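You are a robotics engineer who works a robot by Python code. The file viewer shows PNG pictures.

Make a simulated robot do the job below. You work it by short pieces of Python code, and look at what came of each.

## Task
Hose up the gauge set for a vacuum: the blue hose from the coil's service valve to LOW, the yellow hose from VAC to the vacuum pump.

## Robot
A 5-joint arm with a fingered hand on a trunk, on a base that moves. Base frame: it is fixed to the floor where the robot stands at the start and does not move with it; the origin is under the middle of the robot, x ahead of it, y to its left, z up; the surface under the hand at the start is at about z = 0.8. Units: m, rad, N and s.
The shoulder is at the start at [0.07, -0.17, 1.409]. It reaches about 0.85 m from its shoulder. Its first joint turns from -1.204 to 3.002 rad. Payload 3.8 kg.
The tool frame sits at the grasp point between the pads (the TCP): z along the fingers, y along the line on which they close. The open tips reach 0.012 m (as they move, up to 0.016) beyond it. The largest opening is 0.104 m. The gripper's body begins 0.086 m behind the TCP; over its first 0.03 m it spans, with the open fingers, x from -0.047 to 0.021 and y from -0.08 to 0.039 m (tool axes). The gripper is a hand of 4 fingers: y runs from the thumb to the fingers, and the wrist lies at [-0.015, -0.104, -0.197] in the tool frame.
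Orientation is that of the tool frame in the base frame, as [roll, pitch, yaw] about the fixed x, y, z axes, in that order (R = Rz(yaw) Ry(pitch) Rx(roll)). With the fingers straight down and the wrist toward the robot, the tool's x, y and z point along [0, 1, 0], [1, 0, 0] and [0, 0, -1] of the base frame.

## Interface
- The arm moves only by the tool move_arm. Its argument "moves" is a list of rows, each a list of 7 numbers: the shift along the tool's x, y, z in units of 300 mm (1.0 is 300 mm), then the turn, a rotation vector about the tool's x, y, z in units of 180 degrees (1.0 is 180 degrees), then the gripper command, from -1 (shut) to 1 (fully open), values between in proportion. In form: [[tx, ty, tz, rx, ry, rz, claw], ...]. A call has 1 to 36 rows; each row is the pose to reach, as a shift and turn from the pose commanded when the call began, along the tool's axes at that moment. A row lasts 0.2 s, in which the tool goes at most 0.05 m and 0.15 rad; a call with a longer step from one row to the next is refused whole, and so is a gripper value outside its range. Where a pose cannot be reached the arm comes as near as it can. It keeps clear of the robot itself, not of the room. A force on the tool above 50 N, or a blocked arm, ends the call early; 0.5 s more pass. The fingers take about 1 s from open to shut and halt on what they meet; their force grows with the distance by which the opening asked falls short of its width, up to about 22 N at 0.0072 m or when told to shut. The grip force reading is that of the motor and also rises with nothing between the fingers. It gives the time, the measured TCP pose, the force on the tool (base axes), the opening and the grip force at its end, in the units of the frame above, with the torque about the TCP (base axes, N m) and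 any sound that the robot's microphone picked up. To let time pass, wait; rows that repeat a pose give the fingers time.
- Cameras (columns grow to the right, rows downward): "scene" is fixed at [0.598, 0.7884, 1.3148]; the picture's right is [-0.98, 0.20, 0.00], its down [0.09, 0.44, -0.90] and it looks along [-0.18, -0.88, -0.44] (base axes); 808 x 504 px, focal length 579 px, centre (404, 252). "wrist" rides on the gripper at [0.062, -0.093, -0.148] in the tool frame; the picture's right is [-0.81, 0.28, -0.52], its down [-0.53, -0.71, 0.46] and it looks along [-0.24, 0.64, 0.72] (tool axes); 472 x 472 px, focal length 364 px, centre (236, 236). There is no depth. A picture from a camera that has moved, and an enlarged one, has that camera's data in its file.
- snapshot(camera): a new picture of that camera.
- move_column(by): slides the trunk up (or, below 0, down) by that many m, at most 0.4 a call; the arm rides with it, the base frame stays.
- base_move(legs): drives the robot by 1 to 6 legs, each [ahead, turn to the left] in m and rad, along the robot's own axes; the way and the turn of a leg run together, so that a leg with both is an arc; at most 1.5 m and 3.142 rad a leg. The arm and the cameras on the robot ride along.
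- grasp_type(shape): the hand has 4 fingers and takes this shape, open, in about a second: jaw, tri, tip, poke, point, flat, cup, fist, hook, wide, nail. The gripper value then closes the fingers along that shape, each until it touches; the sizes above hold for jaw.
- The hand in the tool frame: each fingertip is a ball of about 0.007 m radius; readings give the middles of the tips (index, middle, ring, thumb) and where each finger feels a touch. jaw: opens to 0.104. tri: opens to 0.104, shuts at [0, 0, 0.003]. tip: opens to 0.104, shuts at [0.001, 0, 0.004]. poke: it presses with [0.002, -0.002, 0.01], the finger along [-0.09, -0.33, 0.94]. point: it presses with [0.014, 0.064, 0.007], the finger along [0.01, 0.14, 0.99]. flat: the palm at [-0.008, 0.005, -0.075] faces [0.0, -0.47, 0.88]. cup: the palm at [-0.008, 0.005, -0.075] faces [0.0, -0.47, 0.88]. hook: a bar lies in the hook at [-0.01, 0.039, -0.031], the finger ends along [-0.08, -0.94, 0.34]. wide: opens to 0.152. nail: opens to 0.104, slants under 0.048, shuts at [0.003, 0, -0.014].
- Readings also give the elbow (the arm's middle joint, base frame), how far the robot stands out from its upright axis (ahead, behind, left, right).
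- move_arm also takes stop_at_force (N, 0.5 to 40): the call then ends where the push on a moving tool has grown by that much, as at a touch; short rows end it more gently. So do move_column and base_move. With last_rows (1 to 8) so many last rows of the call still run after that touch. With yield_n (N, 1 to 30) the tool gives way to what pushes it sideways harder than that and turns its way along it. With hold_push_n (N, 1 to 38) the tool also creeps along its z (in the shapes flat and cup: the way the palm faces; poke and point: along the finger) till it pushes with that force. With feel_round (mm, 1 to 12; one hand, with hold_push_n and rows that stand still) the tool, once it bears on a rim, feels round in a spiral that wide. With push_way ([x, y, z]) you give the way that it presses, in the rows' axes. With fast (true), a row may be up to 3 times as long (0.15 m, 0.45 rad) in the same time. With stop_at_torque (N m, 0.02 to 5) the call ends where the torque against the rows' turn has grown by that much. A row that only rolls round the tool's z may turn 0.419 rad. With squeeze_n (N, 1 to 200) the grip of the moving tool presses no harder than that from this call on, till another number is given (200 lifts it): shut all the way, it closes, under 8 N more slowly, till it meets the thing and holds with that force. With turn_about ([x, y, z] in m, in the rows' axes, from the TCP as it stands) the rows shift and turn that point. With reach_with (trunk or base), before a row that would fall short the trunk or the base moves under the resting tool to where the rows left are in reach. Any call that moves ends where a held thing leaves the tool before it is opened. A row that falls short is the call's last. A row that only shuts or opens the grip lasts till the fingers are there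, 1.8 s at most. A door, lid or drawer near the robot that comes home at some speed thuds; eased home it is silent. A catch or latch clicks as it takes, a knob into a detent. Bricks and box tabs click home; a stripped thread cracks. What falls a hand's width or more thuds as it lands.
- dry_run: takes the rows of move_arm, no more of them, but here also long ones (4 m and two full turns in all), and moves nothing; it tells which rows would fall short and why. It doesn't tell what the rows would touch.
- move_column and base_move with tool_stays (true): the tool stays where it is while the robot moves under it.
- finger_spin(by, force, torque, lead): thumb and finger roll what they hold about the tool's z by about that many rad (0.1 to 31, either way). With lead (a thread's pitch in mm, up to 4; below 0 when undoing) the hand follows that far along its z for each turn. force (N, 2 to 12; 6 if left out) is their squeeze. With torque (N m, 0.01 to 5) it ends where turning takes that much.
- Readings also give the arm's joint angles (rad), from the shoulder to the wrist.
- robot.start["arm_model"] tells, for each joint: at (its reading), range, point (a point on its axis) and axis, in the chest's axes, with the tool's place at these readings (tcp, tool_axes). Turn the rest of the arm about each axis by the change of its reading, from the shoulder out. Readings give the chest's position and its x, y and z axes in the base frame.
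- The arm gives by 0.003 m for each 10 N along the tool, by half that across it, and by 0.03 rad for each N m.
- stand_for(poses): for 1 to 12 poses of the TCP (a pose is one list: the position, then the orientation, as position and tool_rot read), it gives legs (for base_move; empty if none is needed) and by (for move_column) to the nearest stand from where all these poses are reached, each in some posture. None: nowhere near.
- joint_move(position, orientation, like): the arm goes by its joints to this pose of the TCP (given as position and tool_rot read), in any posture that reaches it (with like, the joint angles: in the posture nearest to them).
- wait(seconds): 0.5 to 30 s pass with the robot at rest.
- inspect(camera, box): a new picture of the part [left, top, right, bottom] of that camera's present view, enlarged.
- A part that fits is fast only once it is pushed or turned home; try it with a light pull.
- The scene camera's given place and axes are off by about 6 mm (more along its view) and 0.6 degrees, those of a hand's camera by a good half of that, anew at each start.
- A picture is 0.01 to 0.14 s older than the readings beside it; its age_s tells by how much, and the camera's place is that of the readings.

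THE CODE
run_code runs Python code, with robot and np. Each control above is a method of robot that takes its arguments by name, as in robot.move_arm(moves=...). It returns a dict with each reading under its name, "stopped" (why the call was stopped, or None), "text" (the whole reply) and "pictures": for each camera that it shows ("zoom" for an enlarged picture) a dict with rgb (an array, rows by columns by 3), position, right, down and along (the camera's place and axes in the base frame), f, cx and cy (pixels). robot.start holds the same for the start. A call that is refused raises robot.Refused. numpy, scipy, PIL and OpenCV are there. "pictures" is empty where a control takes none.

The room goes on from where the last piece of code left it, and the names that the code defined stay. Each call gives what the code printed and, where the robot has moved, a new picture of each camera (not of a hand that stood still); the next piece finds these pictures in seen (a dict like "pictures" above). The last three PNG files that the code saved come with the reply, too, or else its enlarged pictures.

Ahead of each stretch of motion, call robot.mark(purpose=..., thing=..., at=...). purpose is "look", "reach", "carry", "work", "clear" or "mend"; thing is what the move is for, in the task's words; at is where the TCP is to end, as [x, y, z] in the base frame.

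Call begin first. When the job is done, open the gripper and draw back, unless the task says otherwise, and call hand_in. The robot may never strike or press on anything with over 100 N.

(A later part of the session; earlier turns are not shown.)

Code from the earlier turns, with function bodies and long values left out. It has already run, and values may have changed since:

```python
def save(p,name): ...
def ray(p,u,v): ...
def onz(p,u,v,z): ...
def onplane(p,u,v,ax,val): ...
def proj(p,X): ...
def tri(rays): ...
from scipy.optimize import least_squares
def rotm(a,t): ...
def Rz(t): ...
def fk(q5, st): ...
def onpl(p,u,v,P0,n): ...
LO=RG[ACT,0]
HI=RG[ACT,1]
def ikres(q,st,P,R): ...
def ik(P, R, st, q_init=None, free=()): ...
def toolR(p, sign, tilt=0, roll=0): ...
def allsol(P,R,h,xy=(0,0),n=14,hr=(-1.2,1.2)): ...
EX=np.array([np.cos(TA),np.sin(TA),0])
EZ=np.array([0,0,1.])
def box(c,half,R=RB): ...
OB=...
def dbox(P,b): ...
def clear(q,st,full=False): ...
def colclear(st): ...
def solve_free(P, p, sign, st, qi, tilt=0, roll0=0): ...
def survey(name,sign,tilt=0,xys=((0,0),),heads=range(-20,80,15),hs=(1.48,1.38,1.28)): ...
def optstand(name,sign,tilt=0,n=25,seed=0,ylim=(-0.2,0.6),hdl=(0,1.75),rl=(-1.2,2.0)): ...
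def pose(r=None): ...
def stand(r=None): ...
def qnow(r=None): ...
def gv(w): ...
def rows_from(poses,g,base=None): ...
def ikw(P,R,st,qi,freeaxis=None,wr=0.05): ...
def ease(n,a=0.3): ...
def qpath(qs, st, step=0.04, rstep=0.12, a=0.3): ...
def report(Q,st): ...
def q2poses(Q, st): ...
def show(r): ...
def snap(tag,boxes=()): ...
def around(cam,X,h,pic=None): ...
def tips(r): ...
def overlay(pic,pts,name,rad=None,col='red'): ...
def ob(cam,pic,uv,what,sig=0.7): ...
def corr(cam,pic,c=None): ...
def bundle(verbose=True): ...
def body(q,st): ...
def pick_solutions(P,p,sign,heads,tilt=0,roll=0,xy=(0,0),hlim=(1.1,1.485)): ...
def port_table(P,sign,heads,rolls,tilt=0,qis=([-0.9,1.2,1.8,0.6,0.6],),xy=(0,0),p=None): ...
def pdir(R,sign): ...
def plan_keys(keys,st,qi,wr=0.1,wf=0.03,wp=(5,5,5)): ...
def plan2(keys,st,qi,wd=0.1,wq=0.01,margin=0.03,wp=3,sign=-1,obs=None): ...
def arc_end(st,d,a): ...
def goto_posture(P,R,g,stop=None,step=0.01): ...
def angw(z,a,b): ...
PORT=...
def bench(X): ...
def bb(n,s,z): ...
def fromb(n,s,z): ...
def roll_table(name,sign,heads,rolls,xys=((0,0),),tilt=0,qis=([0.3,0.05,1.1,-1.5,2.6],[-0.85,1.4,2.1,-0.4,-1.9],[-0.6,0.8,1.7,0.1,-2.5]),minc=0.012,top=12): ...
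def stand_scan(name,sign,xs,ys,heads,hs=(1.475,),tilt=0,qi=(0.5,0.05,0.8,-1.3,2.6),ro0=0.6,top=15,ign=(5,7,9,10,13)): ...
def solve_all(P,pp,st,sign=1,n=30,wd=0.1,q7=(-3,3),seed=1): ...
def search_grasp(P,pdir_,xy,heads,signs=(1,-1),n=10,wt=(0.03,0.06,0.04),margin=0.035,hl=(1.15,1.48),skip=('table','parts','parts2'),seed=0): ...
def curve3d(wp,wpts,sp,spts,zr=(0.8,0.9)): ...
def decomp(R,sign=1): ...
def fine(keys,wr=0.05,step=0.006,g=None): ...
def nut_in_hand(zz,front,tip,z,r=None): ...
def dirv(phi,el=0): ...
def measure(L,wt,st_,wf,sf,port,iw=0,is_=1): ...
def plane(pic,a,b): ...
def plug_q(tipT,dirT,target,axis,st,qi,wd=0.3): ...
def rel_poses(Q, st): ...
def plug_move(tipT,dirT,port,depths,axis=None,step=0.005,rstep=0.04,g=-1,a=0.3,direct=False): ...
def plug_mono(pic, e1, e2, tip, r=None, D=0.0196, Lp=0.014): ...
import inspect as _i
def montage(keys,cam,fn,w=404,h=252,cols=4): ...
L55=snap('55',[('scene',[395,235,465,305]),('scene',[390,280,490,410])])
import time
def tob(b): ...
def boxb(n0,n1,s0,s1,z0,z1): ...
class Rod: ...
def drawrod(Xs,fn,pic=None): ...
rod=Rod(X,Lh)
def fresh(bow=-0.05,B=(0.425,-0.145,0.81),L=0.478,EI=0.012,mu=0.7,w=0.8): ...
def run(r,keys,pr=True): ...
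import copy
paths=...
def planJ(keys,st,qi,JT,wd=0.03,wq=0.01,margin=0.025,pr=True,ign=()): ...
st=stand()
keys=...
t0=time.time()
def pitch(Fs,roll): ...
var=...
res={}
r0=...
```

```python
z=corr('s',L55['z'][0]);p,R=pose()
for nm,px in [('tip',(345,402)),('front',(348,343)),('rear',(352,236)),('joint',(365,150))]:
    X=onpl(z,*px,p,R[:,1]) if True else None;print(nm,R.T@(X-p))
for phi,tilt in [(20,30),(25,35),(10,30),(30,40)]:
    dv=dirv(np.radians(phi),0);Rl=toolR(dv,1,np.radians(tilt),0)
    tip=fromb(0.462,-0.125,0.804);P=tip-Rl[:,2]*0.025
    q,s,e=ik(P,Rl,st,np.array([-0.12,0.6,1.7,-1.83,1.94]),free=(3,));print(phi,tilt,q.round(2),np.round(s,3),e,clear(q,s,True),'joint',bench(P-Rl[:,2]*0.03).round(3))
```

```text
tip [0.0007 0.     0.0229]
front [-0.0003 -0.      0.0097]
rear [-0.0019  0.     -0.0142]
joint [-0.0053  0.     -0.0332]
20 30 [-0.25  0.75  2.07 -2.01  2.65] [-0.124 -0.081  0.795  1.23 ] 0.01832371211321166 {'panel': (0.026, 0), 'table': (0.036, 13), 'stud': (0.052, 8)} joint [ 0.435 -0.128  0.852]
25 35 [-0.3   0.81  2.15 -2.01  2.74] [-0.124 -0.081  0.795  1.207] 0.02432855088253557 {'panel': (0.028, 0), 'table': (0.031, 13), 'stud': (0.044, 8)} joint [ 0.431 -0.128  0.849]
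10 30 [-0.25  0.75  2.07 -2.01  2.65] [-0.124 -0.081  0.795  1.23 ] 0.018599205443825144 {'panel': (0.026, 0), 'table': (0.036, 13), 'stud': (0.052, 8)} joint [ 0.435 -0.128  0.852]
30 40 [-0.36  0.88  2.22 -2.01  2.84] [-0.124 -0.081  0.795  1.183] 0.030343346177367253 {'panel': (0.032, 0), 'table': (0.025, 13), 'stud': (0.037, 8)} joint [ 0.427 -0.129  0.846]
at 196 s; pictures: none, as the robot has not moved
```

```python
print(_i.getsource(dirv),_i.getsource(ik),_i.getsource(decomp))
for n_ in (0.46,0.49):
  for phi,tilt,roll in [(20,10,0),(20,20,0),(20,20,-10),(20,25,-15),(30,20,0),(40,25,0),(10,20,-10),(30,30,-10)]:
    dv=dirv(phi,0);Rl=toolR(dv,1,np.radians(tilt),np.radians(roll))
    tip=fromb(n_,-0.125,0.804);P=tip-Rl[:,2]*0.023
    q,s,e=ik(P,Rl,st,np.array([-0.12,0.6,1.7,-1.83,1.94]),free=(3,));print(n_,phi,tilt,roll,q.round(2),round(s[3],3),round(e,4),clear(q,s,True),'joint',bench(P-Rl[:,2]*0.033).round(3))
```

```text
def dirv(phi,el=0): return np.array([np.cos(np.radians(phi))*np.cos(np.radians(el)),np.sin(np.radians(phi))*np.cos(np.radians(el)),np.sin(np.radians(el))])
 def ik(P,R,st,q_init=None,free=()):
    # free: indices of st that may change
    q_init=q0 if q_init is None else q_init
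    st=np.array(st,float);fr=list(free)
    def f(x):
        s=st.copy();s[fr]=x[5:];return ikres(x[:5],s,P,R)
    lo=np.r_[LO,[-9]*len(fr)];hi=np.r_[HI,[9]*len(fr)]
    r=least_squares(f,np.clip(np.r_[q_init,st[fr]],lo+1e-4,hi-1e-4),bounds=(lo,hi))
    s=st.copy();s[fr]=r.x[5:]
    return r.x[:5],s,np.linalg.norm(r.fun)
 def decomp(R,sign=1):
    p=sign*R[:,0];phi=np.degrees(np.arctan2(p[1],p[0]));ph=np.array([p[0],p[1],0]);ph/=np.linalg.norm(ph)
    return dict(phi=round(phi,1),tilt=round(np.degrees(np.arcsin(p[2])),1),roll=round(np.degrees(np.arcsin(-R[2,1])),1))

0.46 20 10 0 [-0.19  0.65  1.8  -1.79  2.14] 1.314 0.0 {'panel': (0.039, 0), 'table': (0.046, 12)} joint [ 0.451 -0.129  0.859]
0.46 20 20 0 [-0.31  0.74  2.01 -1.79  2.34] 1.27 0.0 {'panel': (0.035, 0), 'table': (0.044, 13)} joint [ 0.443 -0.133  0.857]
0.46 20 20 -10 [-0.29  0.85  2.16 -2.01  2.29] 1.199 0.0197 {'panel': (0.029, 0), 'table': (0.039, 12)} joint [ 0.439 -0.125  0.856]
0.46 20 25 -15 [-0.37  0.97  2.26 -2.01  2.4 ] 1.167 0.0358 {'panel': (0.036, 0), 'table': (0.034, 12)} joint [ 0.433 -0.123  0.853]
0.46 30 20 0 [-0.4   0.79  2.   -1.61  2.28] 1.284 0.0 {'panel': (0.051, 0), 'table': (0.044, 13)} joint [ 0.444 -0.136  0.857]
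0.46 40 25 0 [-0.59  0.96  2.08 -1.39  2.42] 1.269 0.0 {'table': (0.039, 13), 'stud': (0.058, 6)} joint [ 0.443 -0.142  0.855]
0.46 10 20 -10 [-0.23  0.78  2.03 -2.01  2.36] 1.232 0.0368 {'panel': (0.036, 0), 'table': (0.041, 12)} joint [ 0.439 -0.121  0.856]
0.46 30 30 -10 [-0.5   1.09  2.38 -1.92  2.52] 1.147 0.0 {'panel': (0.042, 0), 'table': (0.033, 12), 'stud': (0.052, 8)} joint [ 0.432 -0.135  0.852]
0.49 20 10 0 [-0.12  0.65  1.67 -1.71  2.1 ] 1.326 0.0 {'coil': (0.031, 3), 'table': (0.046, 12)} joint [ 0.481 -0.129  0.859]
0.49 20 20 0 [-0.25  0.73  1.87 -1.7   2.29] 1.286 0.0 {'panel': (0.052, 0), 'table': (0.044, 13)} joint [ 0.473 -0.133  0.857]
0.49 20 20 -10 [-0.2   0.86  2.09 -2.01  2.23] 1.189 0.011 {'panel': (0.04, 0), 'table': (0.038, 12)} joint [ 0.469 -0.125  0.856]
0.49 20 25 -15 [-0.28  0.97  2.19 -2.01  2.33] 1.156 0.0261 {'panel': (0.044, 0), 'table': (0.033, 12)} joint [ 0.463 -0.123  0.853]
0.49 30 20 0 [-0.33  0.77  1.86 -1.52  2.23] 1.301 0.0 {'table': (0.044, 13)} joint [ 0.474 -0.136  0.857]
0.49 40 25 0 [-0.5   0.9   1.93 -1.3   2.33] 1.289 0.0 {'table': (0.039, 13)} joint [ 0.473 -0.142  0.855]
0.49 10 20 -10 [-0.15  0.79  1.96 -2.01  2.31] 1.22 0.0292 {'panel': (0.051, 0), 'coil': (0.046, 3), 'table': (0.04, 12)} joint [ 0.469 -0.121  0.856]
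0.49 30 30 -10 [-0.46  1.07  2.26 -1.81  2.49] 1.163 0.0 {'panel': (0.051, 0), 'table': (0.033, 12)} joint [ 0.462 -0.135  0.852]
at 196 s; pictures: none, as the robot has not moved
```

```python
for n_,s_v in [(0.46,-0.12),(0.44,-0.12)]:
  for phi,tilt in [(0,10),(0,20),(10,15),(10,25),(20,20),(0,30),(-10,25)]:
    P=fromb(n_,s_v,0.826)
    q,ro,e=solve_free(P,dirv(phi),1,st,np.array([0.0,0.4,1.0,-1.4,2.2]),np.radians(tilt),0.3);p_,R_,_=fk(q,st)
    print(n_,phi,tilt,q.round(2),round(np.degrees(ro),1),round(e,4),clear(q,st,True),'z_tool',bench(R_[:,2]).round(2),'joint',bench(p_+R_@[-0.005,0,-0.033]).round(3))
```

```text
0.46 0 10 [ 0.05  0.44  1.04 -1.31  2.37] 10.9 0.0 {'panel': (0.057, 20), 'coil': (0.034, 3), 'table': (0.042, 10)} z_tool [ 0.15  0.2  -0.97] joint [ 0.45  -0.127  0.857]
0.46 0 20 [-0.08  0.45  1.17 -1.15  2.55] 17.9 0.0 {'panel': (0.06, 0), 'table': (0.032, 10)} z_tool [ 0.31  0.32 -0.89] joint [ 0.445 -0.131  0.854]
0.46 10 15 [-0.07  0.46  1.15 -1.16  2.32] 14.0 0.0 {'coil': (0.059, 3), 'table': (0.037, 10)} z_tool [ 0.19  0.3  -0.94] joint [ 0.449 -0.131  0.856]
0.46 10 25 [-0.17  0.47  1.22 -0.97  2.51] 21.1 0.0 {'table': (0.027, 10)} z_tool [ 0.32  0.43 -0.85] joint [ 0.445 -0.135  0.852]
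0.46 20 20 [-0.16  0.48  1.21 -0.99  2.27] 16.1 0.0 {'table': (0.034, 10)} z_tool [ 0.19  0.38 -0.9 ] joint [ 0.449 -0.134  0.854]
0.46 0 30 [-0.2   0.46  1.23 -0.92  2.77] 28.4 0.0 {'table': (0.018, 10), 'stud': (0.051, 8)} z_tool [ 0.46  0.46 -0.76] joint [ 0.441 -0.134  0.849]
0.46 -10 25 [-0.1   0.44  1.18 -1.11  2.8 ] 23.7 0.0 {'panel': (0.057, 0), 'table': (0.025, 10), 'stud': (0.058, 8)} z_tool [ 0.45  0.33 -0.83] joint [ 0.441 -0.13   0.851]
0.44 0 10 [-0.01  0.43  1.13 -1.34  2.4 ] 11.3 0.0 {'panel': (0.049, 0), 'coil': (0.05, 3), 'table': (0.041, 10)} z_tool [ 0.15  0.21 -0.97] joint [ 0.43  -0.127  0.857]
0.44 0 20 [-0.14  0.44  1.25 -1.16  2.58] 18.9 0.0 {'panel': (0.052, 0), 'table': (0.031, 10), 'stud': (0.05, 8)} z_tool [ 0.31  0.34 -0.89] joint [ 0.425 -0.131  0.854]
0.44 10 15 [-0.12  0.45  1.23 -1.18  2.35] 14.8 0.0 {'panel': (0.054, 0), 'table': (0.037, 10)} z_tool [ 0.18  0.31 -0.93] joint [ 0.429 -0.131  0.856]
0.44 10 25 [-0.23  0.46  1.29 -0.97  2.54] 22.4 0.0 {'table': (0.026, 10), 'stud': (0.044, 8)} z_tool [ 0.31  0.45 -0.84] joint [ 0.425 -0.135  0.852]
0.44 20 20 [-0.21  0.47  1.28 -1.    2.3 ] 17.2 0.0 {'table': (0.033, 10), 'stud': (0.057, 8)} z_tool [ 0.19  0.4  -0.9 ] joint [ 0.429 -0.135  0.854]
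0.44 0 30 [-0.25  0.45  1.29 -0.91  2.81] 30.1 0.0 {'table': (0.017, 10), 'stud': (0.034, 8)} z_tool [ 0.45  0.48 -0.75] joint [ 0.421 -0.135  0.849]
0.44 -10 25 [-0.17  0.43  1.26 -1.12  2.84] 25.1 0.0 {'panel': (0.052, 0), 'table': (0.023, 10), 'stud': (0.043, 8)} z_tool [ 0.45  0.35 -0.82] joint [ 0.421 -0.13   0.851]
at 196 s; pictures: none, as the robot has not moved
```

```python
r=copy.deepcopy(rod);r.l=0.478/20;r.EI=0.013
Xs,_=run(r,[(0.415,-0.04,0.925),(0.435,-0.115,0.905),(0.445,-0.143,0.87),(0.445,-0.146,0.854)]);drawrod(Xs,'a.png')
qs=[qnow()];qi=qnow()
for P,phi,tilt in [(fromb(0.42,-0.035,0.897),-3,3),(fromb(0.447,-0.107,0.876),0,13),(fromb(0.458,-0.134,0.836),0,18)]:
    qi,ro,e=solve_free(P,dirv(phi),1,st,qi,np.radians(tilt),0.3);qs.append(qi);print(qi.round(2),np.degrees(ro).round(1),e)
Q=qpath(qs,st,step=0.018,rstep=0.06);report(Q,st)
rows=rows_from(rel_poses(Q,st),-1);print(robot.dry_run(moves=rows)['text'][:100])
```

```text
(0.415, -0.04, 0.925) F [-0.07 -1.52  2.42] max|Fz| 3.02 min n 0.403
(0.435, -0.115, 0.905) F [ 0.14 -1.49  0.66] max|Fz| 2.43 min n 0.403
(0.445, -0.143, 0.87) F [-0.01 -0.07 -0.2 ] max|Fz| 0.64 min n 0.403
(0.445, -0.146, 0.854) F [ 0.09 -0.85  0.04] max|Fz| 0.13 min n 0.403
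[ 0.11  0.36  1.34 -1.74  2.35] 11.2 6.989333620511889e-10
[-0.06  0.46  1.36 -1.5   2.44] 10.8 6.075173442029702e-10
[-0.09  0.47  1.21 -1.23  2.52] 14.4 2.2789700042262114e-13
17 rows; end [ 0.4421 -0.1796  0.836 ] [-0.09  0.47  1.21 -1.23  2.52] {'panel': (0.016, 19), 'valve': (0.045, 12), 'table': (0.046, 10)}
every row is in reach
fingertips at the last pose, as now bent (base frame): [[0.45, -0.191, 0.833],
at 196 s; pictures: scene, wrist, a.png
```

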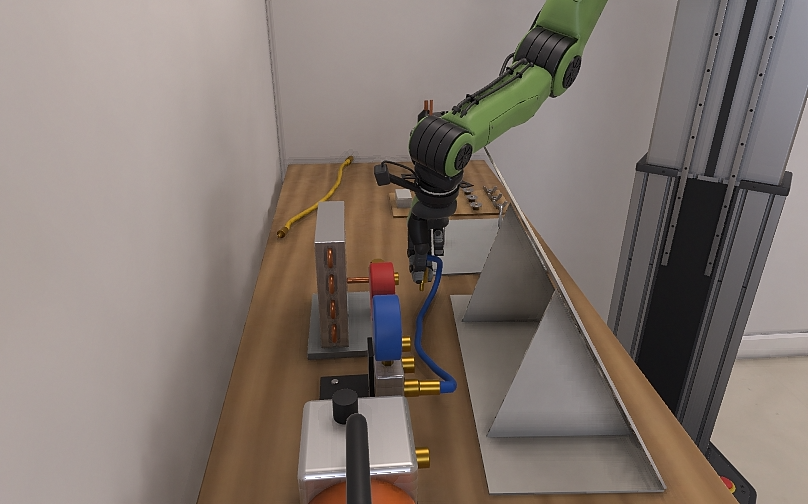

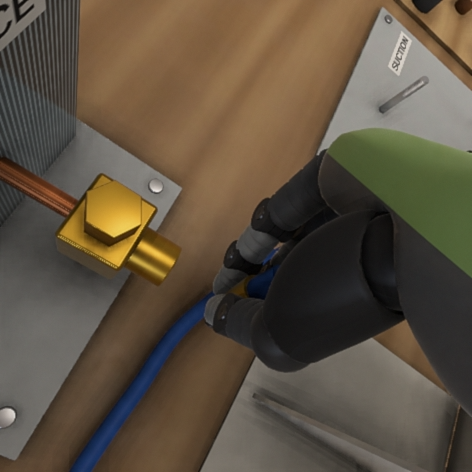

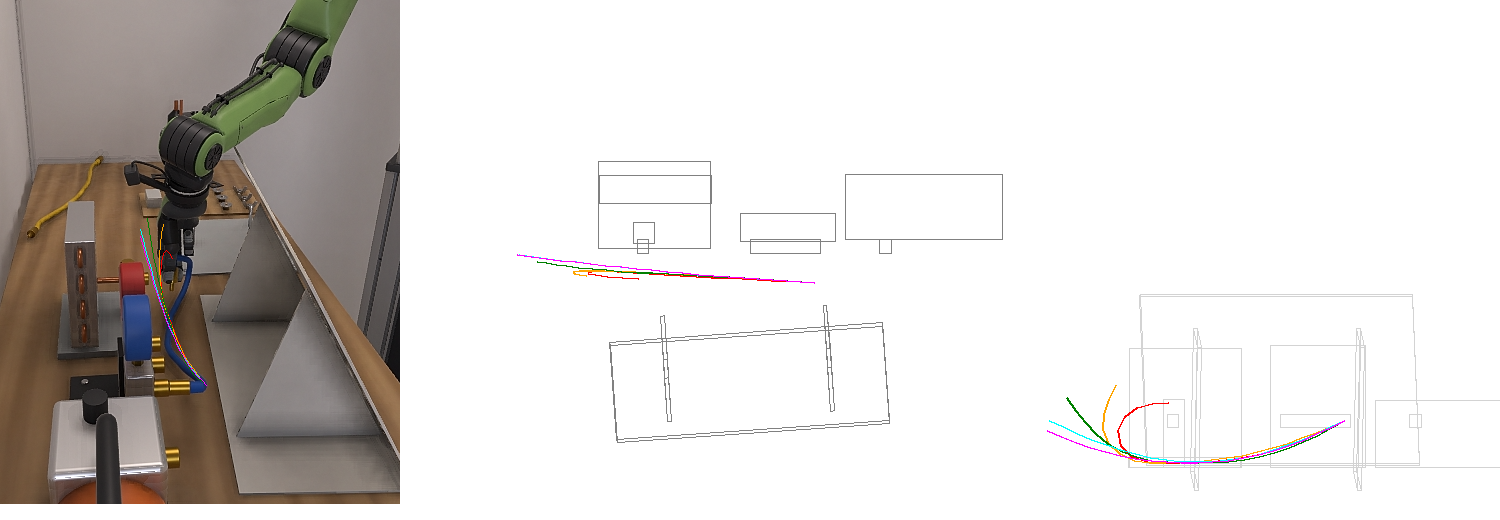

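```python
LSV=snap('SV',[('wrist',[110,210,210,310]),('scene',[370,255,430,305])])
robot.mark(purpose='mend',thing='blue hose, second end',at=[0.442,-0.18,0.826])
last=robot.move_arm(moves=rows);show(last)
L56=snap('56',[('wrist',[170,200,330,360]),('scene',[340,200,440,290])])
save(LSV['z'][0],'z3.png')
```

```text
{'t': 200.3, 'stopped': None, 'position': [0.4414, -0.1829, 0.8354], 'tool_rot': [-2.88, -0.303, -0.083], 'force': [-0.5, 1.2, -0.6], 'moment': [-0.06, 0.01, -0.03], 'gripper_width': 0.0021, 'gripper_force': 22.3, 'joint angles': [-0.096, 0.469, 0.0, 1.206, 0.0, -1.23, 2.524], 'chest position': [-0.1238, -0.0821, 1.4828], 'robot x, y, heading': [-0.1236, -0.0799, 0.793]}
fingertips: [[0.0081, 0.0083, 0.0044], [-0.0105, -0.0055, -0.0029], [-0.0248, -0.0041, -0.0659], [0.0138, -0.0022, -0.0006]]
touch: [[0.0067, 0.0045, 0.0049], [-0.0063, -0.0032, -0.0032], -, [0.0105, -0.0041, 0.0029]]
joints allow a turn about the tool's z of: [0.0, 0.0]
at 201 s; pictures: scene, wrist, z1.png, z2.png, z3.png
```

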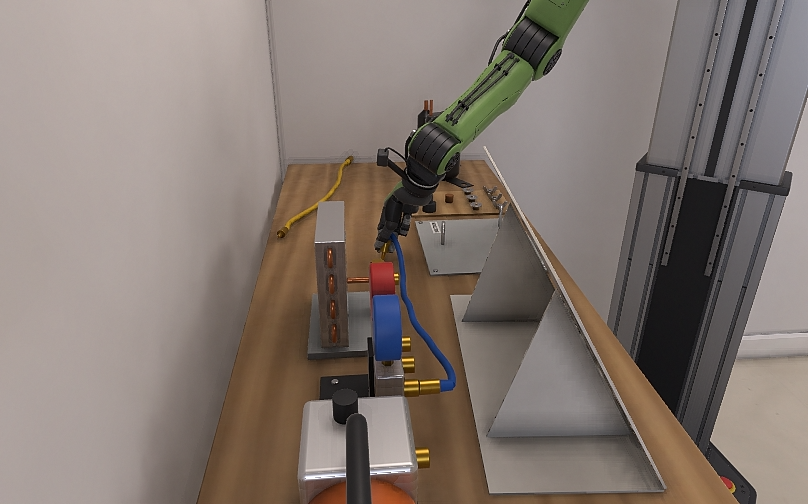

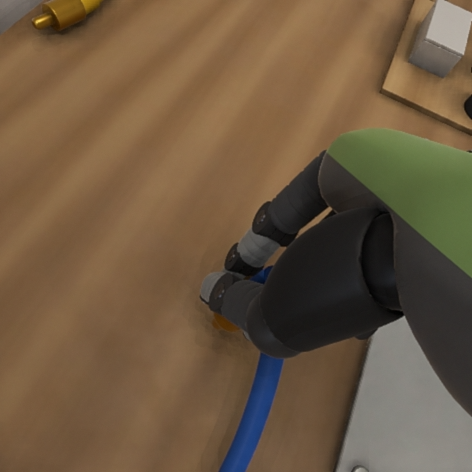

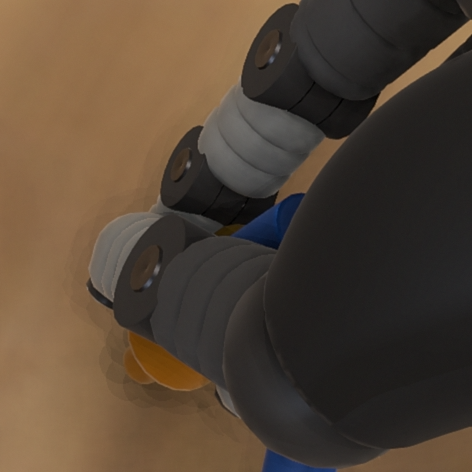

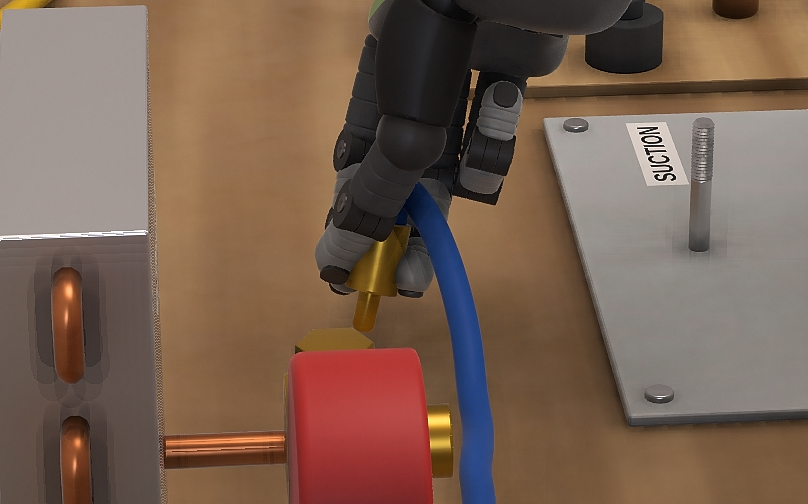

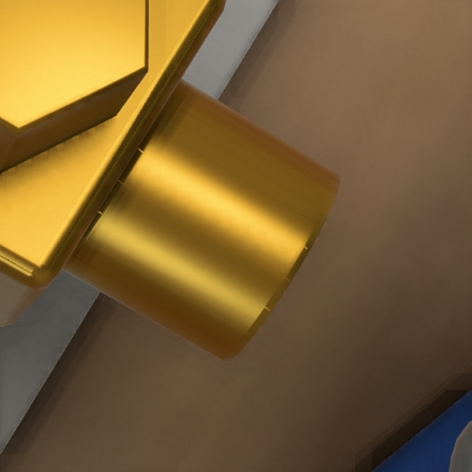

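```python
w=corr('w',L56['z'][0]);s=corr('s',L56['z'][1])
T,e=tri([ray(w,138,372),ray(s,364,327)]);Fr,e2=tri([ray(w,172,357),ray(s,371,288)]);J,e3=tri([ray(w,295,205),ray(s,412,190)])
print('tip',bench(T),e,'front',bench(Fr),e2,'joint?',bench(J),e3,'dir',bench((T-Fr)/np.linalg.norm(T-Fr)),'tcp',bench(pose()[0]))
```

```text
tip [ 0.463  -0.127   0.8189] [0.0009478881742257426, 0.000947888174225739] front [ 0.4599 -0.1287  0.8325] [0.0005391770620442806, 0.0005391770620442497] joint? [ 0.449  -0.1518  0.857 ] [0.005505054822587384, 0.0055050548225873295] dir [ 0.2204  0.1207 -0.9679] tcp [ 0.4576 -0.1374  0.8354]
at 201 s; pictures: none, as the robot has not moved
```

```python
robot.mark(purpose='mend',thing='blue hose, second end',at=[0.441,-0.183,0.818])
last=robot.move_column(by=-0.019,stop_at_force=2);show(last)
L57=snap('57',[('wrist',[170,200,330,360]),('scene',[340,200,440,290])])
```

```text
{'t': 202.8, 'stopped': 'the force on the tool changed by as much as was asked; the commanded pose is now the measured one', 'position': [0.4425, -0.1814, 0.8198], 'tool_rot': [-2.878, -0.303, -0.083], 'force': [-0.1, 1.6, -0.9], 'moment': [-0.07, -0.01, -0.02], 'gripper_width': 0.0024, 'gripper_force': 22.3, 'joint angles': [-0.089, 0.468, 0.0, 1.192, 0.0, -1.222, 2.52], 'chest position': [-0.1231, -0.0814, 1.4684], 'robot x, y, heading': [-0.1236, -0.0799, 0.793]}
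fingertips: [[0.0074, 0.0093, 0.0044], [-0.0105, -0.0055, -0.0029], [-0.0248, -0.0041, -0.0659], [0.0138, 0.0026, -0.0027]]
touch: [[0.0076, 0.0053, 0.0027], [-0.0071, -0.0022, -0.0039], -, [0.0098, -0.0016, -0.0033]]
stopped: the force on the tool changed by as much as was asked; the commanded pose is now the measured one
at 203 s; pictures: scene, wrist, z1.png, z2.png
```

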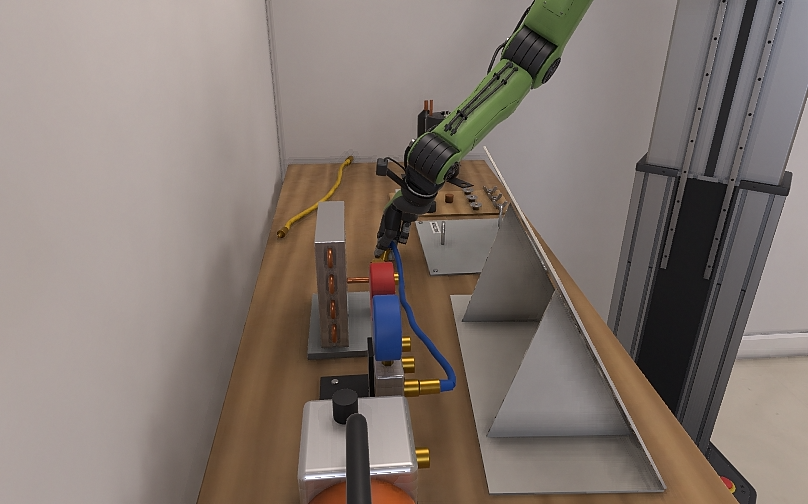

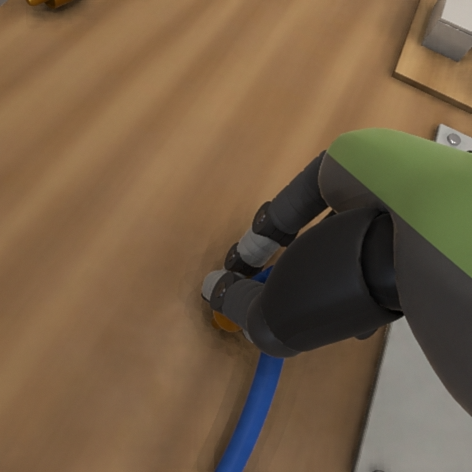

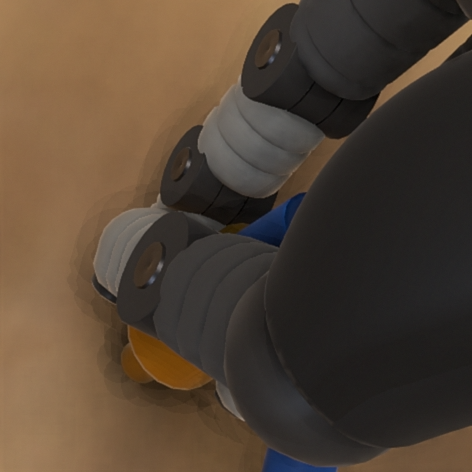

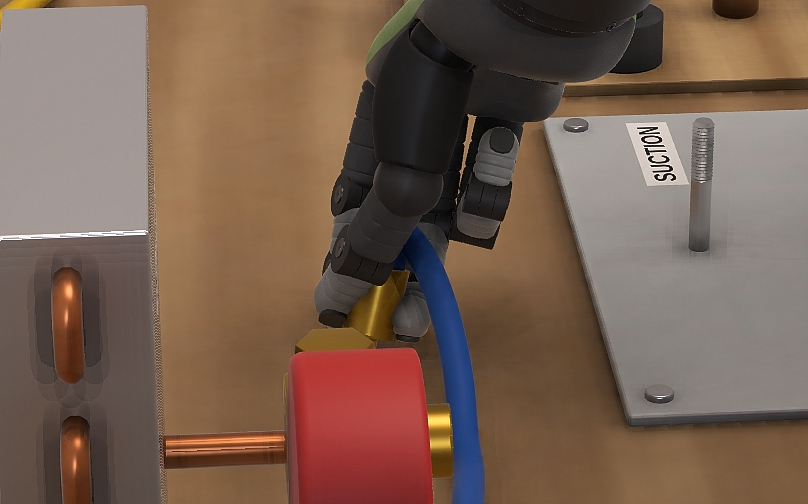

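```python
p,R=pose()
Q,st=fine([(p-EX*0.012+EZ*0.002,R)],step=0.004)
rows=rows_from(rel_poses(Q,st),gv(0.034));rows+=[rows[-1]]
print(robot.dry_run(moves=rows)['text'][:60])
robot.mark(purpose='mend',thing='blue hose, second end',at=[float(v) for v in p-EX*0.012])
last=robot.move_arm(moves=rows);show(last)
L58=snap('58',[('wrist',[150,220,330,400]),('scene',[340,200,440,290])])
```

```text
[-0.124  0.463  1.247 -1.246  2.537] [ 0.4306 -0.1802  0.8218] {'phi': np.float64(-4.8), 'tilt': np.float64(17.2), 'roll': np.float64(14.6)}
4 rows; end [ 0.4322 -0.1798  0.8227] [-0.12  0.46  1.25 -1.25  2.54] {'table': (0.031, 10), 'stud': (0.053, 8)}
every row is in reach
fingertips at the last pose, as now be
{'t': 204.0, 'stopped': None, 'position': [0.429, -0.1808, 0.821], 'tool_rot': [-2.872, -0.299, -0.083], 'force': [-0.3, 0.2, -0.7], 'moment': [0.01, 0.02, 0.02], 'gripper_width': 0.0356, 'gripper_force': 0.0, 'joint angles': [-0.129, 0.463, 0.0, 1.25, 0.0, -1.241, 2.539], 'chest position': [-0.1235, -0.081, 1.4681], 'robot x, y, heading': [-0.1237, -0.0799, 0.793]}
fingertips: [[0.0092, 0.0247, 0.0037], [-0.0083, 0.0237, 0.0039], [-0.0248, -0.0071, -0.055], [-0.0009, -0.0263, 0.0029]]
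joints allow a turn about the tool's z of: [0.0, 0.0]
at 204 s; pictures: scene, wrist, z1.png, z2.png
```

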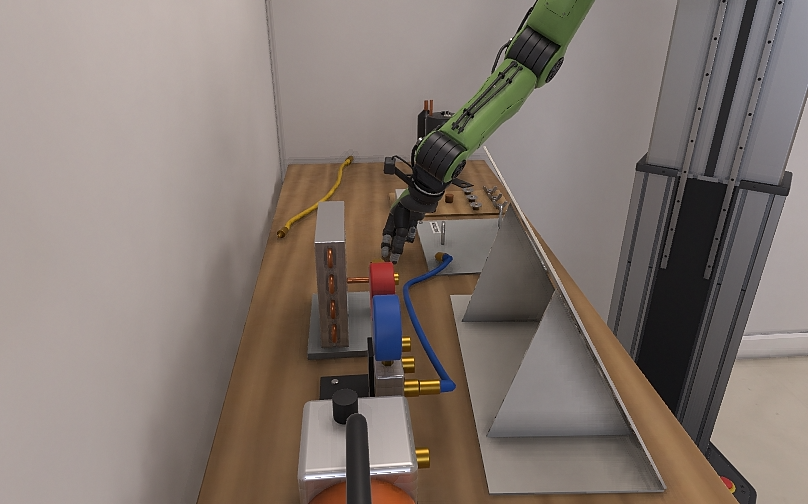

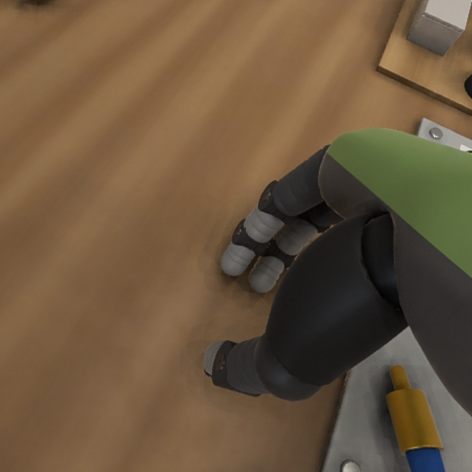

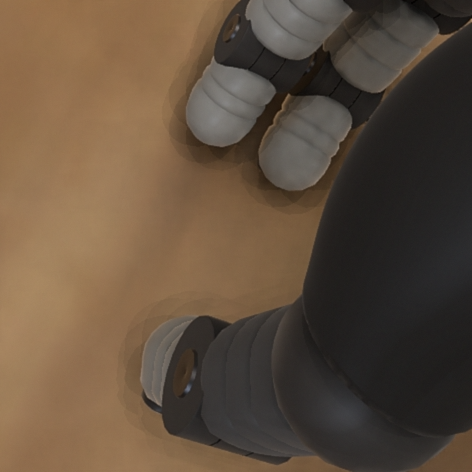

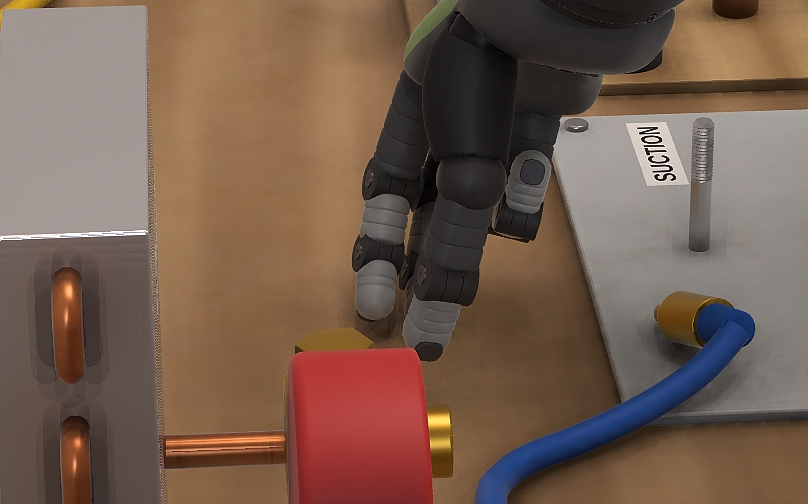

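```python
L59=snap('59',[('wrist',[350,350,472,472]),('scene',[385,235,475,325]),('scene',[370,270,500,400])])
```

```text
at 204 s; pictures: z1.png, z2.png, z3.png
```

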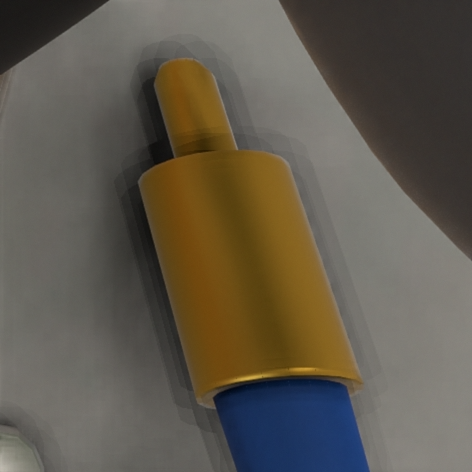

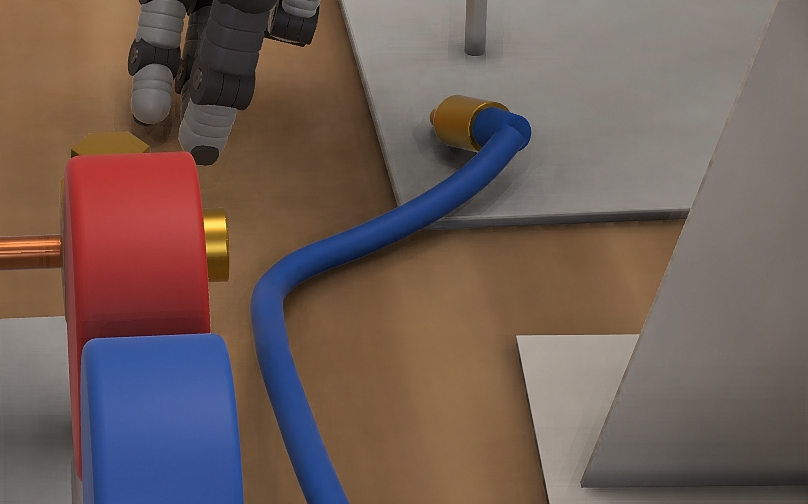

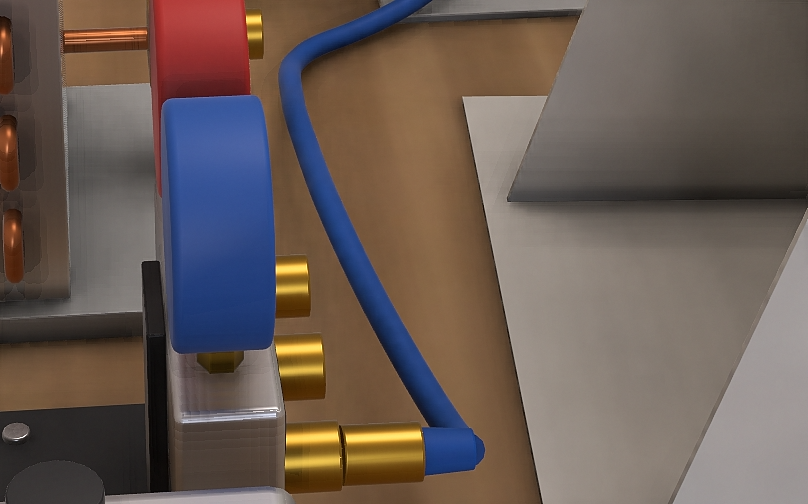

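```python
w=corr('w',L59['z'][0]);s=corr('s',L59['z'][1])
pts={}
for nm,a,b in [('tip',(183,70),(440,118)),('front',(214,176),(456,121)),('rear',(280,398),(489,126))]:
    X,e=tri([ray(w,*a),ray(s,*b)]);pts[nm]=X;print(nm,X,bench(X),np.round(e[0]*1e3,1))
d=pts['tip']-pts['rear'];print(np.linalg.norm(d),d/np.linalg.norm(d),np.degrees(np.arctan2(d[1],d[0])))
print('dist by width',0.0178/angw(w,(139,182),(290,165)),0.0178/angw(w,(198,404),(362,388)),np.linalg.norm(pts['front']-w['position']),np.linalg.norm(pts['rear']-w['position']))
for px in [(515,131),(470,180),(400,222),(320,255),(270,295),(272,360),(300,440),(328,500)]:
    print(px,bench(onz(s,*px,0.807)).round(3))
```

```text
tip [ 0.3402 -0.1844  0.8071] [ 0.357  -0.149   0.8071] 0.5
front [ 0.3377 -0.1714  0.8123] [ 0.3533 -0.1364  0.8123] 0.2
rear [ 0.3324 -0.1485  0.8212] [ 0.3457 -0.1142  0.8212] 0.2
0.0392873794538019 [ 0.1969 -0.9122 -0.3593] -77.82147198857966
dist by width 0.20869744562607476 0.20678922552905607 0.21314850024313345 0.20567513691764497
(515, 131) [ 0.332 -0.137  0.807]
(470, 180) [ 0.353 -0.103  0.807]
(400, 222) [ 0.381 -0.077  0.807]
(320, 255) [ 0.409 -0.057  0.807]
(270, 295) [ 0.428 -0.033  0.807]
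(272, 360) [0.431 0.006 0.807]
(300, 440) [0.428 0.051 0.807]
(328, 500) [0.423 0.083 0.807]
at 204 s; pictures: none, as the robot has not moved
```

```python
st=stand();dB=d/np.linalg.norm(d);cB=(pts['front']+pts['rear'])/2;print(cB,dB)
for roll in (0,-10,10):
    Rg=toolR(dB,-1,0,np.radians(roll))
    q,s_,e=ik(cB-Rg[:,2]*0.002,Rg,st,np.array([-0.3,0.6,1.8,-1.3,0.6]),free=(3,));print(roll,q.round(2),s_[3].round(3),round(e,4),clear(q,s_,True))
for h in (1.483,1.45,1.4,1.35,1.3):
    st1=np.array([*st[:3],h])
    for dd in (-0.04,-0.0125):
        q,ro,e=solve_free(PORT['SV']+EX*dd,EX,-1,st1,np.array([0.3,0.25,1.0,-1.6,-0.7]),0,-0.5);print(h,dd,q.round(2),np.degrees(ro).round(1),round(e,4),clear(q,st1,True))
```

```text
[ 0.3351 -0.16    0.8167] [ 0.1969 -0.9122 -0.3593]
0 [-0.74  0.73  1.68 -0.24  1.4 ] 1.396 0.0 {'table': (0.036, 13), 'stud': (0.03, 6)}
-10 [-0.09  0.33  0.32  0.61  0.92] 1.567 0.0 {'table': (0.03, 12), 'stud': (0.024, 6)}
10 [-0.99  1.21  1.92 -0.33  1.88] 1.32 0.0 {'table': (0.031, 13), 'stud': (0.037, 6)}
1.483 -0.04 [ 0.53  0.19  0.64 -1.35 -0.79] 50.3 0.0 {'panel': (0.007, 4), 'gauge': (0.059, 2), 'table': (0.05, 10), 'gus1': (0.052, 3), 'valve': (0.032, 13), 'coilbase': (0.05, 10)}
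1.483 -0.0125 [ 0.72  0.22  0.28 -1.16 -0.83] 49.7 0.0 {'panel': (0.033, 4), 'coil': (0.044, 8), 'gauge': (0.051, 2), 'table': (0.05, 10), 'valve': (0.021, 13), 'coilbase': (0.038, 10)}
1.45 -0.04 [ 0.47  0.2   0.86 -1.52 -0.78] 51.4 0.0 {'panel': (0.007, 4), 'gauge': (0.056, 2), 'table': (0.048, 10), 'gus1': (0.053, 3), 'valve': (0.032, 13), 'coilbase': (0.05, 10)}
1.45 -0.0125 [ 0.59  0.22  0.65 -1.43 -0.82] 51.6 0.0 {'panel': (0.033, 4), 'coil': (0.044, 8), 'gauge': (0.046, 2), 'table': (0.048, 10), 'valve': (0.021, 13), 'coilbase': (0.036, 10)}
1.4 -0.04 [ 0.44  0.21  1.09 -1.73 -0.79] 52.6 0.0 {'panel': (-0.016, 17), 'gauge': (0.053, 2), 'table': (0.047, 10), 'gus1': (0.053, 3), 'valve': (0.032, 13), 'coilbase': (0.049, 10)}
1.4 -0.0125 [ 0.53  0.24  0.93 -1.66 -0.82] 53.2 0.0 {'panel': (-0.0, 17), 'coil': (0.044, 8), 'gauge': (0.042, 2), 'table': (0.047, 10), 'valve': (0.021, 13), 'coilbase': (0.035, 10)}
1.35 -0.04 [ 0.44  0.23  1.26 -1.91 -0.79] 53.6 0.0 {'panel': (-0.044, 17), 'gauge': (0.051, 2), 'table': (0.046, 10), 'gus1': (0.039, 17), 'valve': (0.032, 13), 'coilbase': (0.048, 10)}
1.35 -0.0125 [ 0.51  0.25  1.12 -1.85 -0.82] 54.3 0.0 {'panel': (-0.036, 16), 'coil': (0.044, 6), 'gauge': (0.039, 2), 'table': (0.046, 10), 'gus1': (0.049, 17), 'valve': (0.021, 13), 'coilbase': (0.034, 10)}
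1.3 -0.04 [ 0.47  0.24  1.34 -2.01 -0.81] 53.1 0.0167 {'panel': (-0.049, 16), 'gauge': (0.042, 2), 'table': (0.034, 10), 'gus1': (0.019, 17), 'valve': (0.032, 13), 'coilbase': (0.034, 10)}
1.3 -0.0125 [ 0.53  0.27  1.25 -2.01 -0.84] 54.8 0.0033 {'panel': (-0.041, 16), 'coil': (0.042, 2), 'gauge': (0.035, 2), 'table': (0.043, 10), 'gus1': (0.033, 17), 'valve': (0.02, 12), 'coilbase': (0.031, 10)}
at 204 s; pictures: none, as the robot has not moved
```

```python
rng=np.random.default_rng(0)
def allsol(P,p,sign,st1,tilt=0,n=14):
    out=[]
    for i in range(n):
        qi=np.array([rng.uniform(-0.8,1),rng.uniform(0,1.3),rng.uniform(0.3,2.2),rng.uniform(-1.8,0.5),rng.uniform(-1.2,1) if sign<0 else rng.uniform(1.5,2.9)])
        q,ro,e=solve_free(P,p,sign,st1,qi,tilt,rng.uniform(-0.8,0.8))
        if e<3e-4 and q[2]>0.05 and not any(np.abs(q-o[0]).max()<0.03 for o in out): out.append((q,ro))
    return out
for h in (1.483,1.42,1.36,1.3,1.24,1.18):
    st1=np.array([*st[:3],h])
    for q,ro in allsol(PORT['SV']-EX*0.025,EX,-1,st1): print(h,q.round(2),np.degrees(ro).round(1),clear(q,st1,True))
print(LO,HI)
```

```text
1.483 [ 0.61  0.2   0.49 -1.27 -0.81] 50.2 {'panel': (0.021, 4), 'coil': (0.056, 8), 'gauge': (0.053, 2), 'table': (0.05, 10), 'valve': (0.024, 13), 'coilbase': (0.042, 10)}
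1.42 [ 0.5   0.22  0.92 -1.61 -0.8 ] 52.5 {'panel': (0.003, 17), 'coil': (0.056, 8), 'gauge': (0.047, 2), 'table': (0.047, 10), 'valve': (0.024, 13), 'coilbase': (0.04, 10)}
1.36 [ 0.48  0.24  1.15 -1.85 -0.81] 53.8 {'panel': (-0.03, 17), 'coil': (0.056, 2), 'gauge': (0.043, 2), 'table': (0.046, 10), 'gus1': (0.048, 17), 'valve': (0.024, 13), 'coilbase': (0.039, 10)}
[-1.1519 -0.4014  0.0349 -2.0071 -3.002 ] [2.9671 2.5656 2.5133 2.0071 3.002 ]
at 204 s; pictures: none, as the robot has not moved
```

```python
t0=time.time();cand=[]
Rg=toolR(dB,-1,0,0);Pg=cB-Rg[:,2]*0.002
for hd in (20,30,45,55):
  for x in (-0.18,-0.12,-0.06,0.0):
    for y in (-0.2,-0.14,-0.08,-0.02,0.04):
      if colclear((x,y,np.radians(hd)))<0.015: continue
      for h in (1.483,1.3):
        st1=np.array([x,y,np.radians(hd),h])
        for qi,r0_ in [([0.5,0.2,0.7,-1.3,-0.8],0.8),([0.0,0.8,1.6,-0.3,-0.3],-0.5)]:
            q,ro,e=solve_free(PORT['SV']-EX*0.0125,EX,-1,st1,np.array(qi),0,r0_)
            if e>3e-4 or q[2]<0.25: continue
            q2,ro2,e2=solve_free(PORT['SV']-EX*0.038,EX,-1,st1,q,0,ro)
            if e2>3e-4: continue
            c=min(clear(q,st1),clear(q2,st1))
            if c>0.008: cand.append((round(c,3),x,y,hd,h,round(np.degrees(ro)),q.round(2).tolist(),clear(q2,st1,True).get('panel')))
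cand.sort(key=lambda c:-c[0]);print(time.time()-t0,len(cand))
for c in cand[:45]: print(c)
```

```text
32.650259017944336 64
(np.float64(0.014), -0.12, -0.02, 55, 1.483, 64, [0.55, 0.37, 0.38, -1.31, -0.77], (0.014, 18))
(np.float64(0.013), -0.06, -0.14, 20, 1.483, 26, [0.58, -0.2, 0.62, -1.1, -1.02], (0.013, 4))
(np.float64(0.013), -0.06, -0.14, 20, 1.483, 26, [0.58, -0.2, 0.62, -1.1, -1.02], (0.013, 4))
(np.float64(0.013), 0.0, -0.08, 20, 1.483, 26, [0.23, -0.18, 1.19, -1.33, -1.09], (0.013, 4))
(np.float64(0.013), 0.0, -0.08, 20, 1.483, 26, [0.23, -0.18, 1.19, -1.33, -1.09], (0.013, 4))
(np.float64(0.013), 0.0, -0.2, 30, 1.483, 23, [0.36, -0.2, 0.99, -1.2, -0.89], (0.014, 4))
(np.float64(0.013), 0.0, -0.2, 30, 1.483, 23, [0.36, -0.2, 0.99, -1.2, -0.89], (0.014, 4))
(np.float64(0.013), -0.06, -0.08, 55, 1.483, 60, [0.38, 0.26, 0.79, -1.51, -0.65], (0.013, 4))
(np.float64(0.012), -0.06, -0.08, 20, 1.483, 29, [0.46, -0.14, 0.84, -1.24, -1.06], (0.012, 4))
(np.float64(0.012), -0.06, -0.08, 20, 1.483, 29, [0.46, -0.14, 0.84, -1.24, -1.06], (0.012, 4))
(np.float64(0.012), 0.0, -0.14, 20, 1.483, 21, [0.29, -0.25, 1.06, -1.23, -1.06], (0.014, 4))
(np.float64(0.012), 0.0, -0.14, 20, 1.483, 21, [0.29, -0.25, 1.06, -1.23, -1.06], (0.014, 4))
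(np.float64(0.012), -0.06, -0.2, 30, 1.483, 28, [0.69, -0.15, 0.43, -1.02, -0.86], (0.012, 4))
(np.float64(0.012), -0.06, -0.2, 30, 1.483, 28, [0.69, -0.15, 0.43, -1.02, -0.86], (0.012, 4))
(np.float64(0.012), 0.0, -0.14, 30, 1.483, 28, [0.27, -0.13, 1.15, -1.32, -0.92], (0.012, 4))
(np.float64(0.012), 0.0, -0.14, 30, 1.483, 28, [0.27, -0.13, 1.15, -1.32, -0.92], (0.012, 4))
(np.float64(0.011), -0.06, -0.02, 20, 1.483, 33, [0.4, -0.06, 0.96, -1.33, -1.1], (0.011, 4))
(np.float64(0.011), -0.06, -0.02, 20, 1.483, 33, [0.4, -0.06, 0.96, -1.33, -1.1], (0.011, 4))
(np.float64(0.011), -0.06, -0.14, 30, 1.483, 32, [0.51, -0.08, 0.77, -1.22, -0.91], (0.011, 4))
(np.float64(0.011), -0.06, -0.14, 30, 1.483, 32, [0.51, -0.08, 0.77, -1.22, -0.91], (0.011, 4))
(np.float64(0.011), 0.0, -0.2, 30, 1.3, 19, [0.32, -0.26, 1.68, -1.81, -0.89], (0.016, 4))
(np.float64(0.011), 0.0, -0.08, 30, 1.483, 33, [0.2, -0.06, 1.25, -1.4, -0.94], (0.011, 4))
(np.float64(0.011), 0.0, -0.08, 30, 1.483, 33, [0.2, -0.06, 1.25, -1.4, -0.94], (0.011, 4))
(np.float64(0.011), 0.0, -0.2, 45, 1.483, 35, [0.34, -0.02, 1.04, -1.36, -0.68], (0.011, 4))
(np.float64(0.011), 0.0, -0.2, 45, 1.483, 35, [0.34, -0.02, 1.04, -1.36, -0.68], (0.011, 4))
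(np.float64(0.011), 0.0, -0.08, 55, 1.483, 58, [0.18, 0.21, 1.12, -1.63, -0.58], (0.011, 4))
(np.float64(0.01), -0.06, -0.2, 20, 1.3, 17, [0.52, -0.34, 1.33, -1.67, -0.98], (0.018, 4))
(np.float64(0.01), -0.06, 0.04, 20, 1.483, 38, [0.35, 0.01, 1.03, -1.38, -1.13], (0.01, 4))
(np.float64(0.01), -0.06, 0.04, 20, 1.483, 38, [0.35, 0.01, 1.03, -1.38, -1.13], (0.01, 4))
(np.float64(0.01), 0.0, -0.2, 20, 1.483, 18, [0.39, -0.31, 0.87, -1.1, -1.03], (0.016, 4))
(np.float64(0.01), 0.0, -0.2, 20, 1.483, 18, [0.39, -0.31, 0.87, -1.1, -1.03], (0.016, 4))
(np.float64(0.01), 0.0, -0.02, 20, 1.483, 31, [0.18, -0.1, 1.27, -1.4, -1.11], (0.01, 18))
(np.float64(0.01), 0.0, -0.02, 20, 1.483, 31, [0.18, -0.1, 1.27, -1.4, -1.11], (0.01, 18))
(np.float64(0.01), -0.06, -0.08, 30, 1.483, 36, [0.41, -0.02, 0.93, -1.33, -0.94], (0.01, 4))
(np.float64(0.01), -0.06, -0.08, 30, 1.483, 36, [0.41, -0.02, 0.93, -1.33, -0.94], (0.01, 4))
(np.float64(0.01), -0.12, -0.02, 45, 1.483, 55, [0.54, 0.27, 0.56, -1.32, -0.85], (0.01, 4))
(np.float64(0.01), -0.12, 0.04, 45, 1.483, 59, [0.45, 0.33, 0.64, -1.37, -0.87], (0.01, 18))
(np.float64(0.01), -0.06, -0.02, 45, 1.483, 55, [0.29, 0.22, 0.99, -1.51, -0.77], (0.01, 4))
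(np.float64(0.01), -0.06, -0.14, 55, 1.483, 55, [0.49, 0.21, 0.67, -1.43, -0.63], (0.01, 4))
(np.float64(0.009), -0.12, -0.2, 20, 1.3, 23, [0.77, -0.27, 0.91, -1.55, -0.94], (0.009, 18))
(np.float64(0.009), -0.12, 0.04, 20, 1.483, 39, [0.63, 0.04, 0.54, -1.19, -1.14], (0.009, 4))
(np.float64(0.009), -0.12, 0.04, 20, 1.483, 39, [0.63, 0.04, 0.54, -1.19, -1.14], (0.009, 4))
(np.float64(0.009), -0.12, -0.02, 30, 1.483, 42, [0.62, 0.09, 0.54, -1.21, -1.0], (0.009, 4))
(np.float64(0.009), -0.12, -0.02, 30, 1.483, 42, [0.62, 0.09, 0.54, -1.21, -1.0], (0.009, 4))
(np.float64(0.009), -0.06, -0.02, 30, 1.483, 41, [0.34, 0.06, 1.02, -1.41, -0.97], (0.009, 4))
at 204 s; pictures: none, as the robot has not moved
```

```python
st=stand()
for phi in (-78,-65,-55):
  for roll in (10,18,25,32):
    Rg=toolR(dirv(phi,-21),1,0,np.radians(roll));sols=[]
    for qi in ([0.0,0.5,1.5,-1.9,2.9],[0.3,0.2,1.0,-1.6,2.9],[0.0,0.5,1.5,-1.9,-2.7],[0.3,0.2,1.0,-1.6,-2.7]):
        q,s_,e=ik(cB-Rg[:,2]*0.002,Rg,st,np.array(qi),free=(3,))
        if e<2e-3 and not any(np.abs(q-o).max()<0.03 for o in sols): sols.append(q);print(phi,roll,q.round(2),s_[3].round(3),round(e,4),clear(q,s_,True))
```

```text
at 204 s; pictures: none, as the robot has not moved
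```

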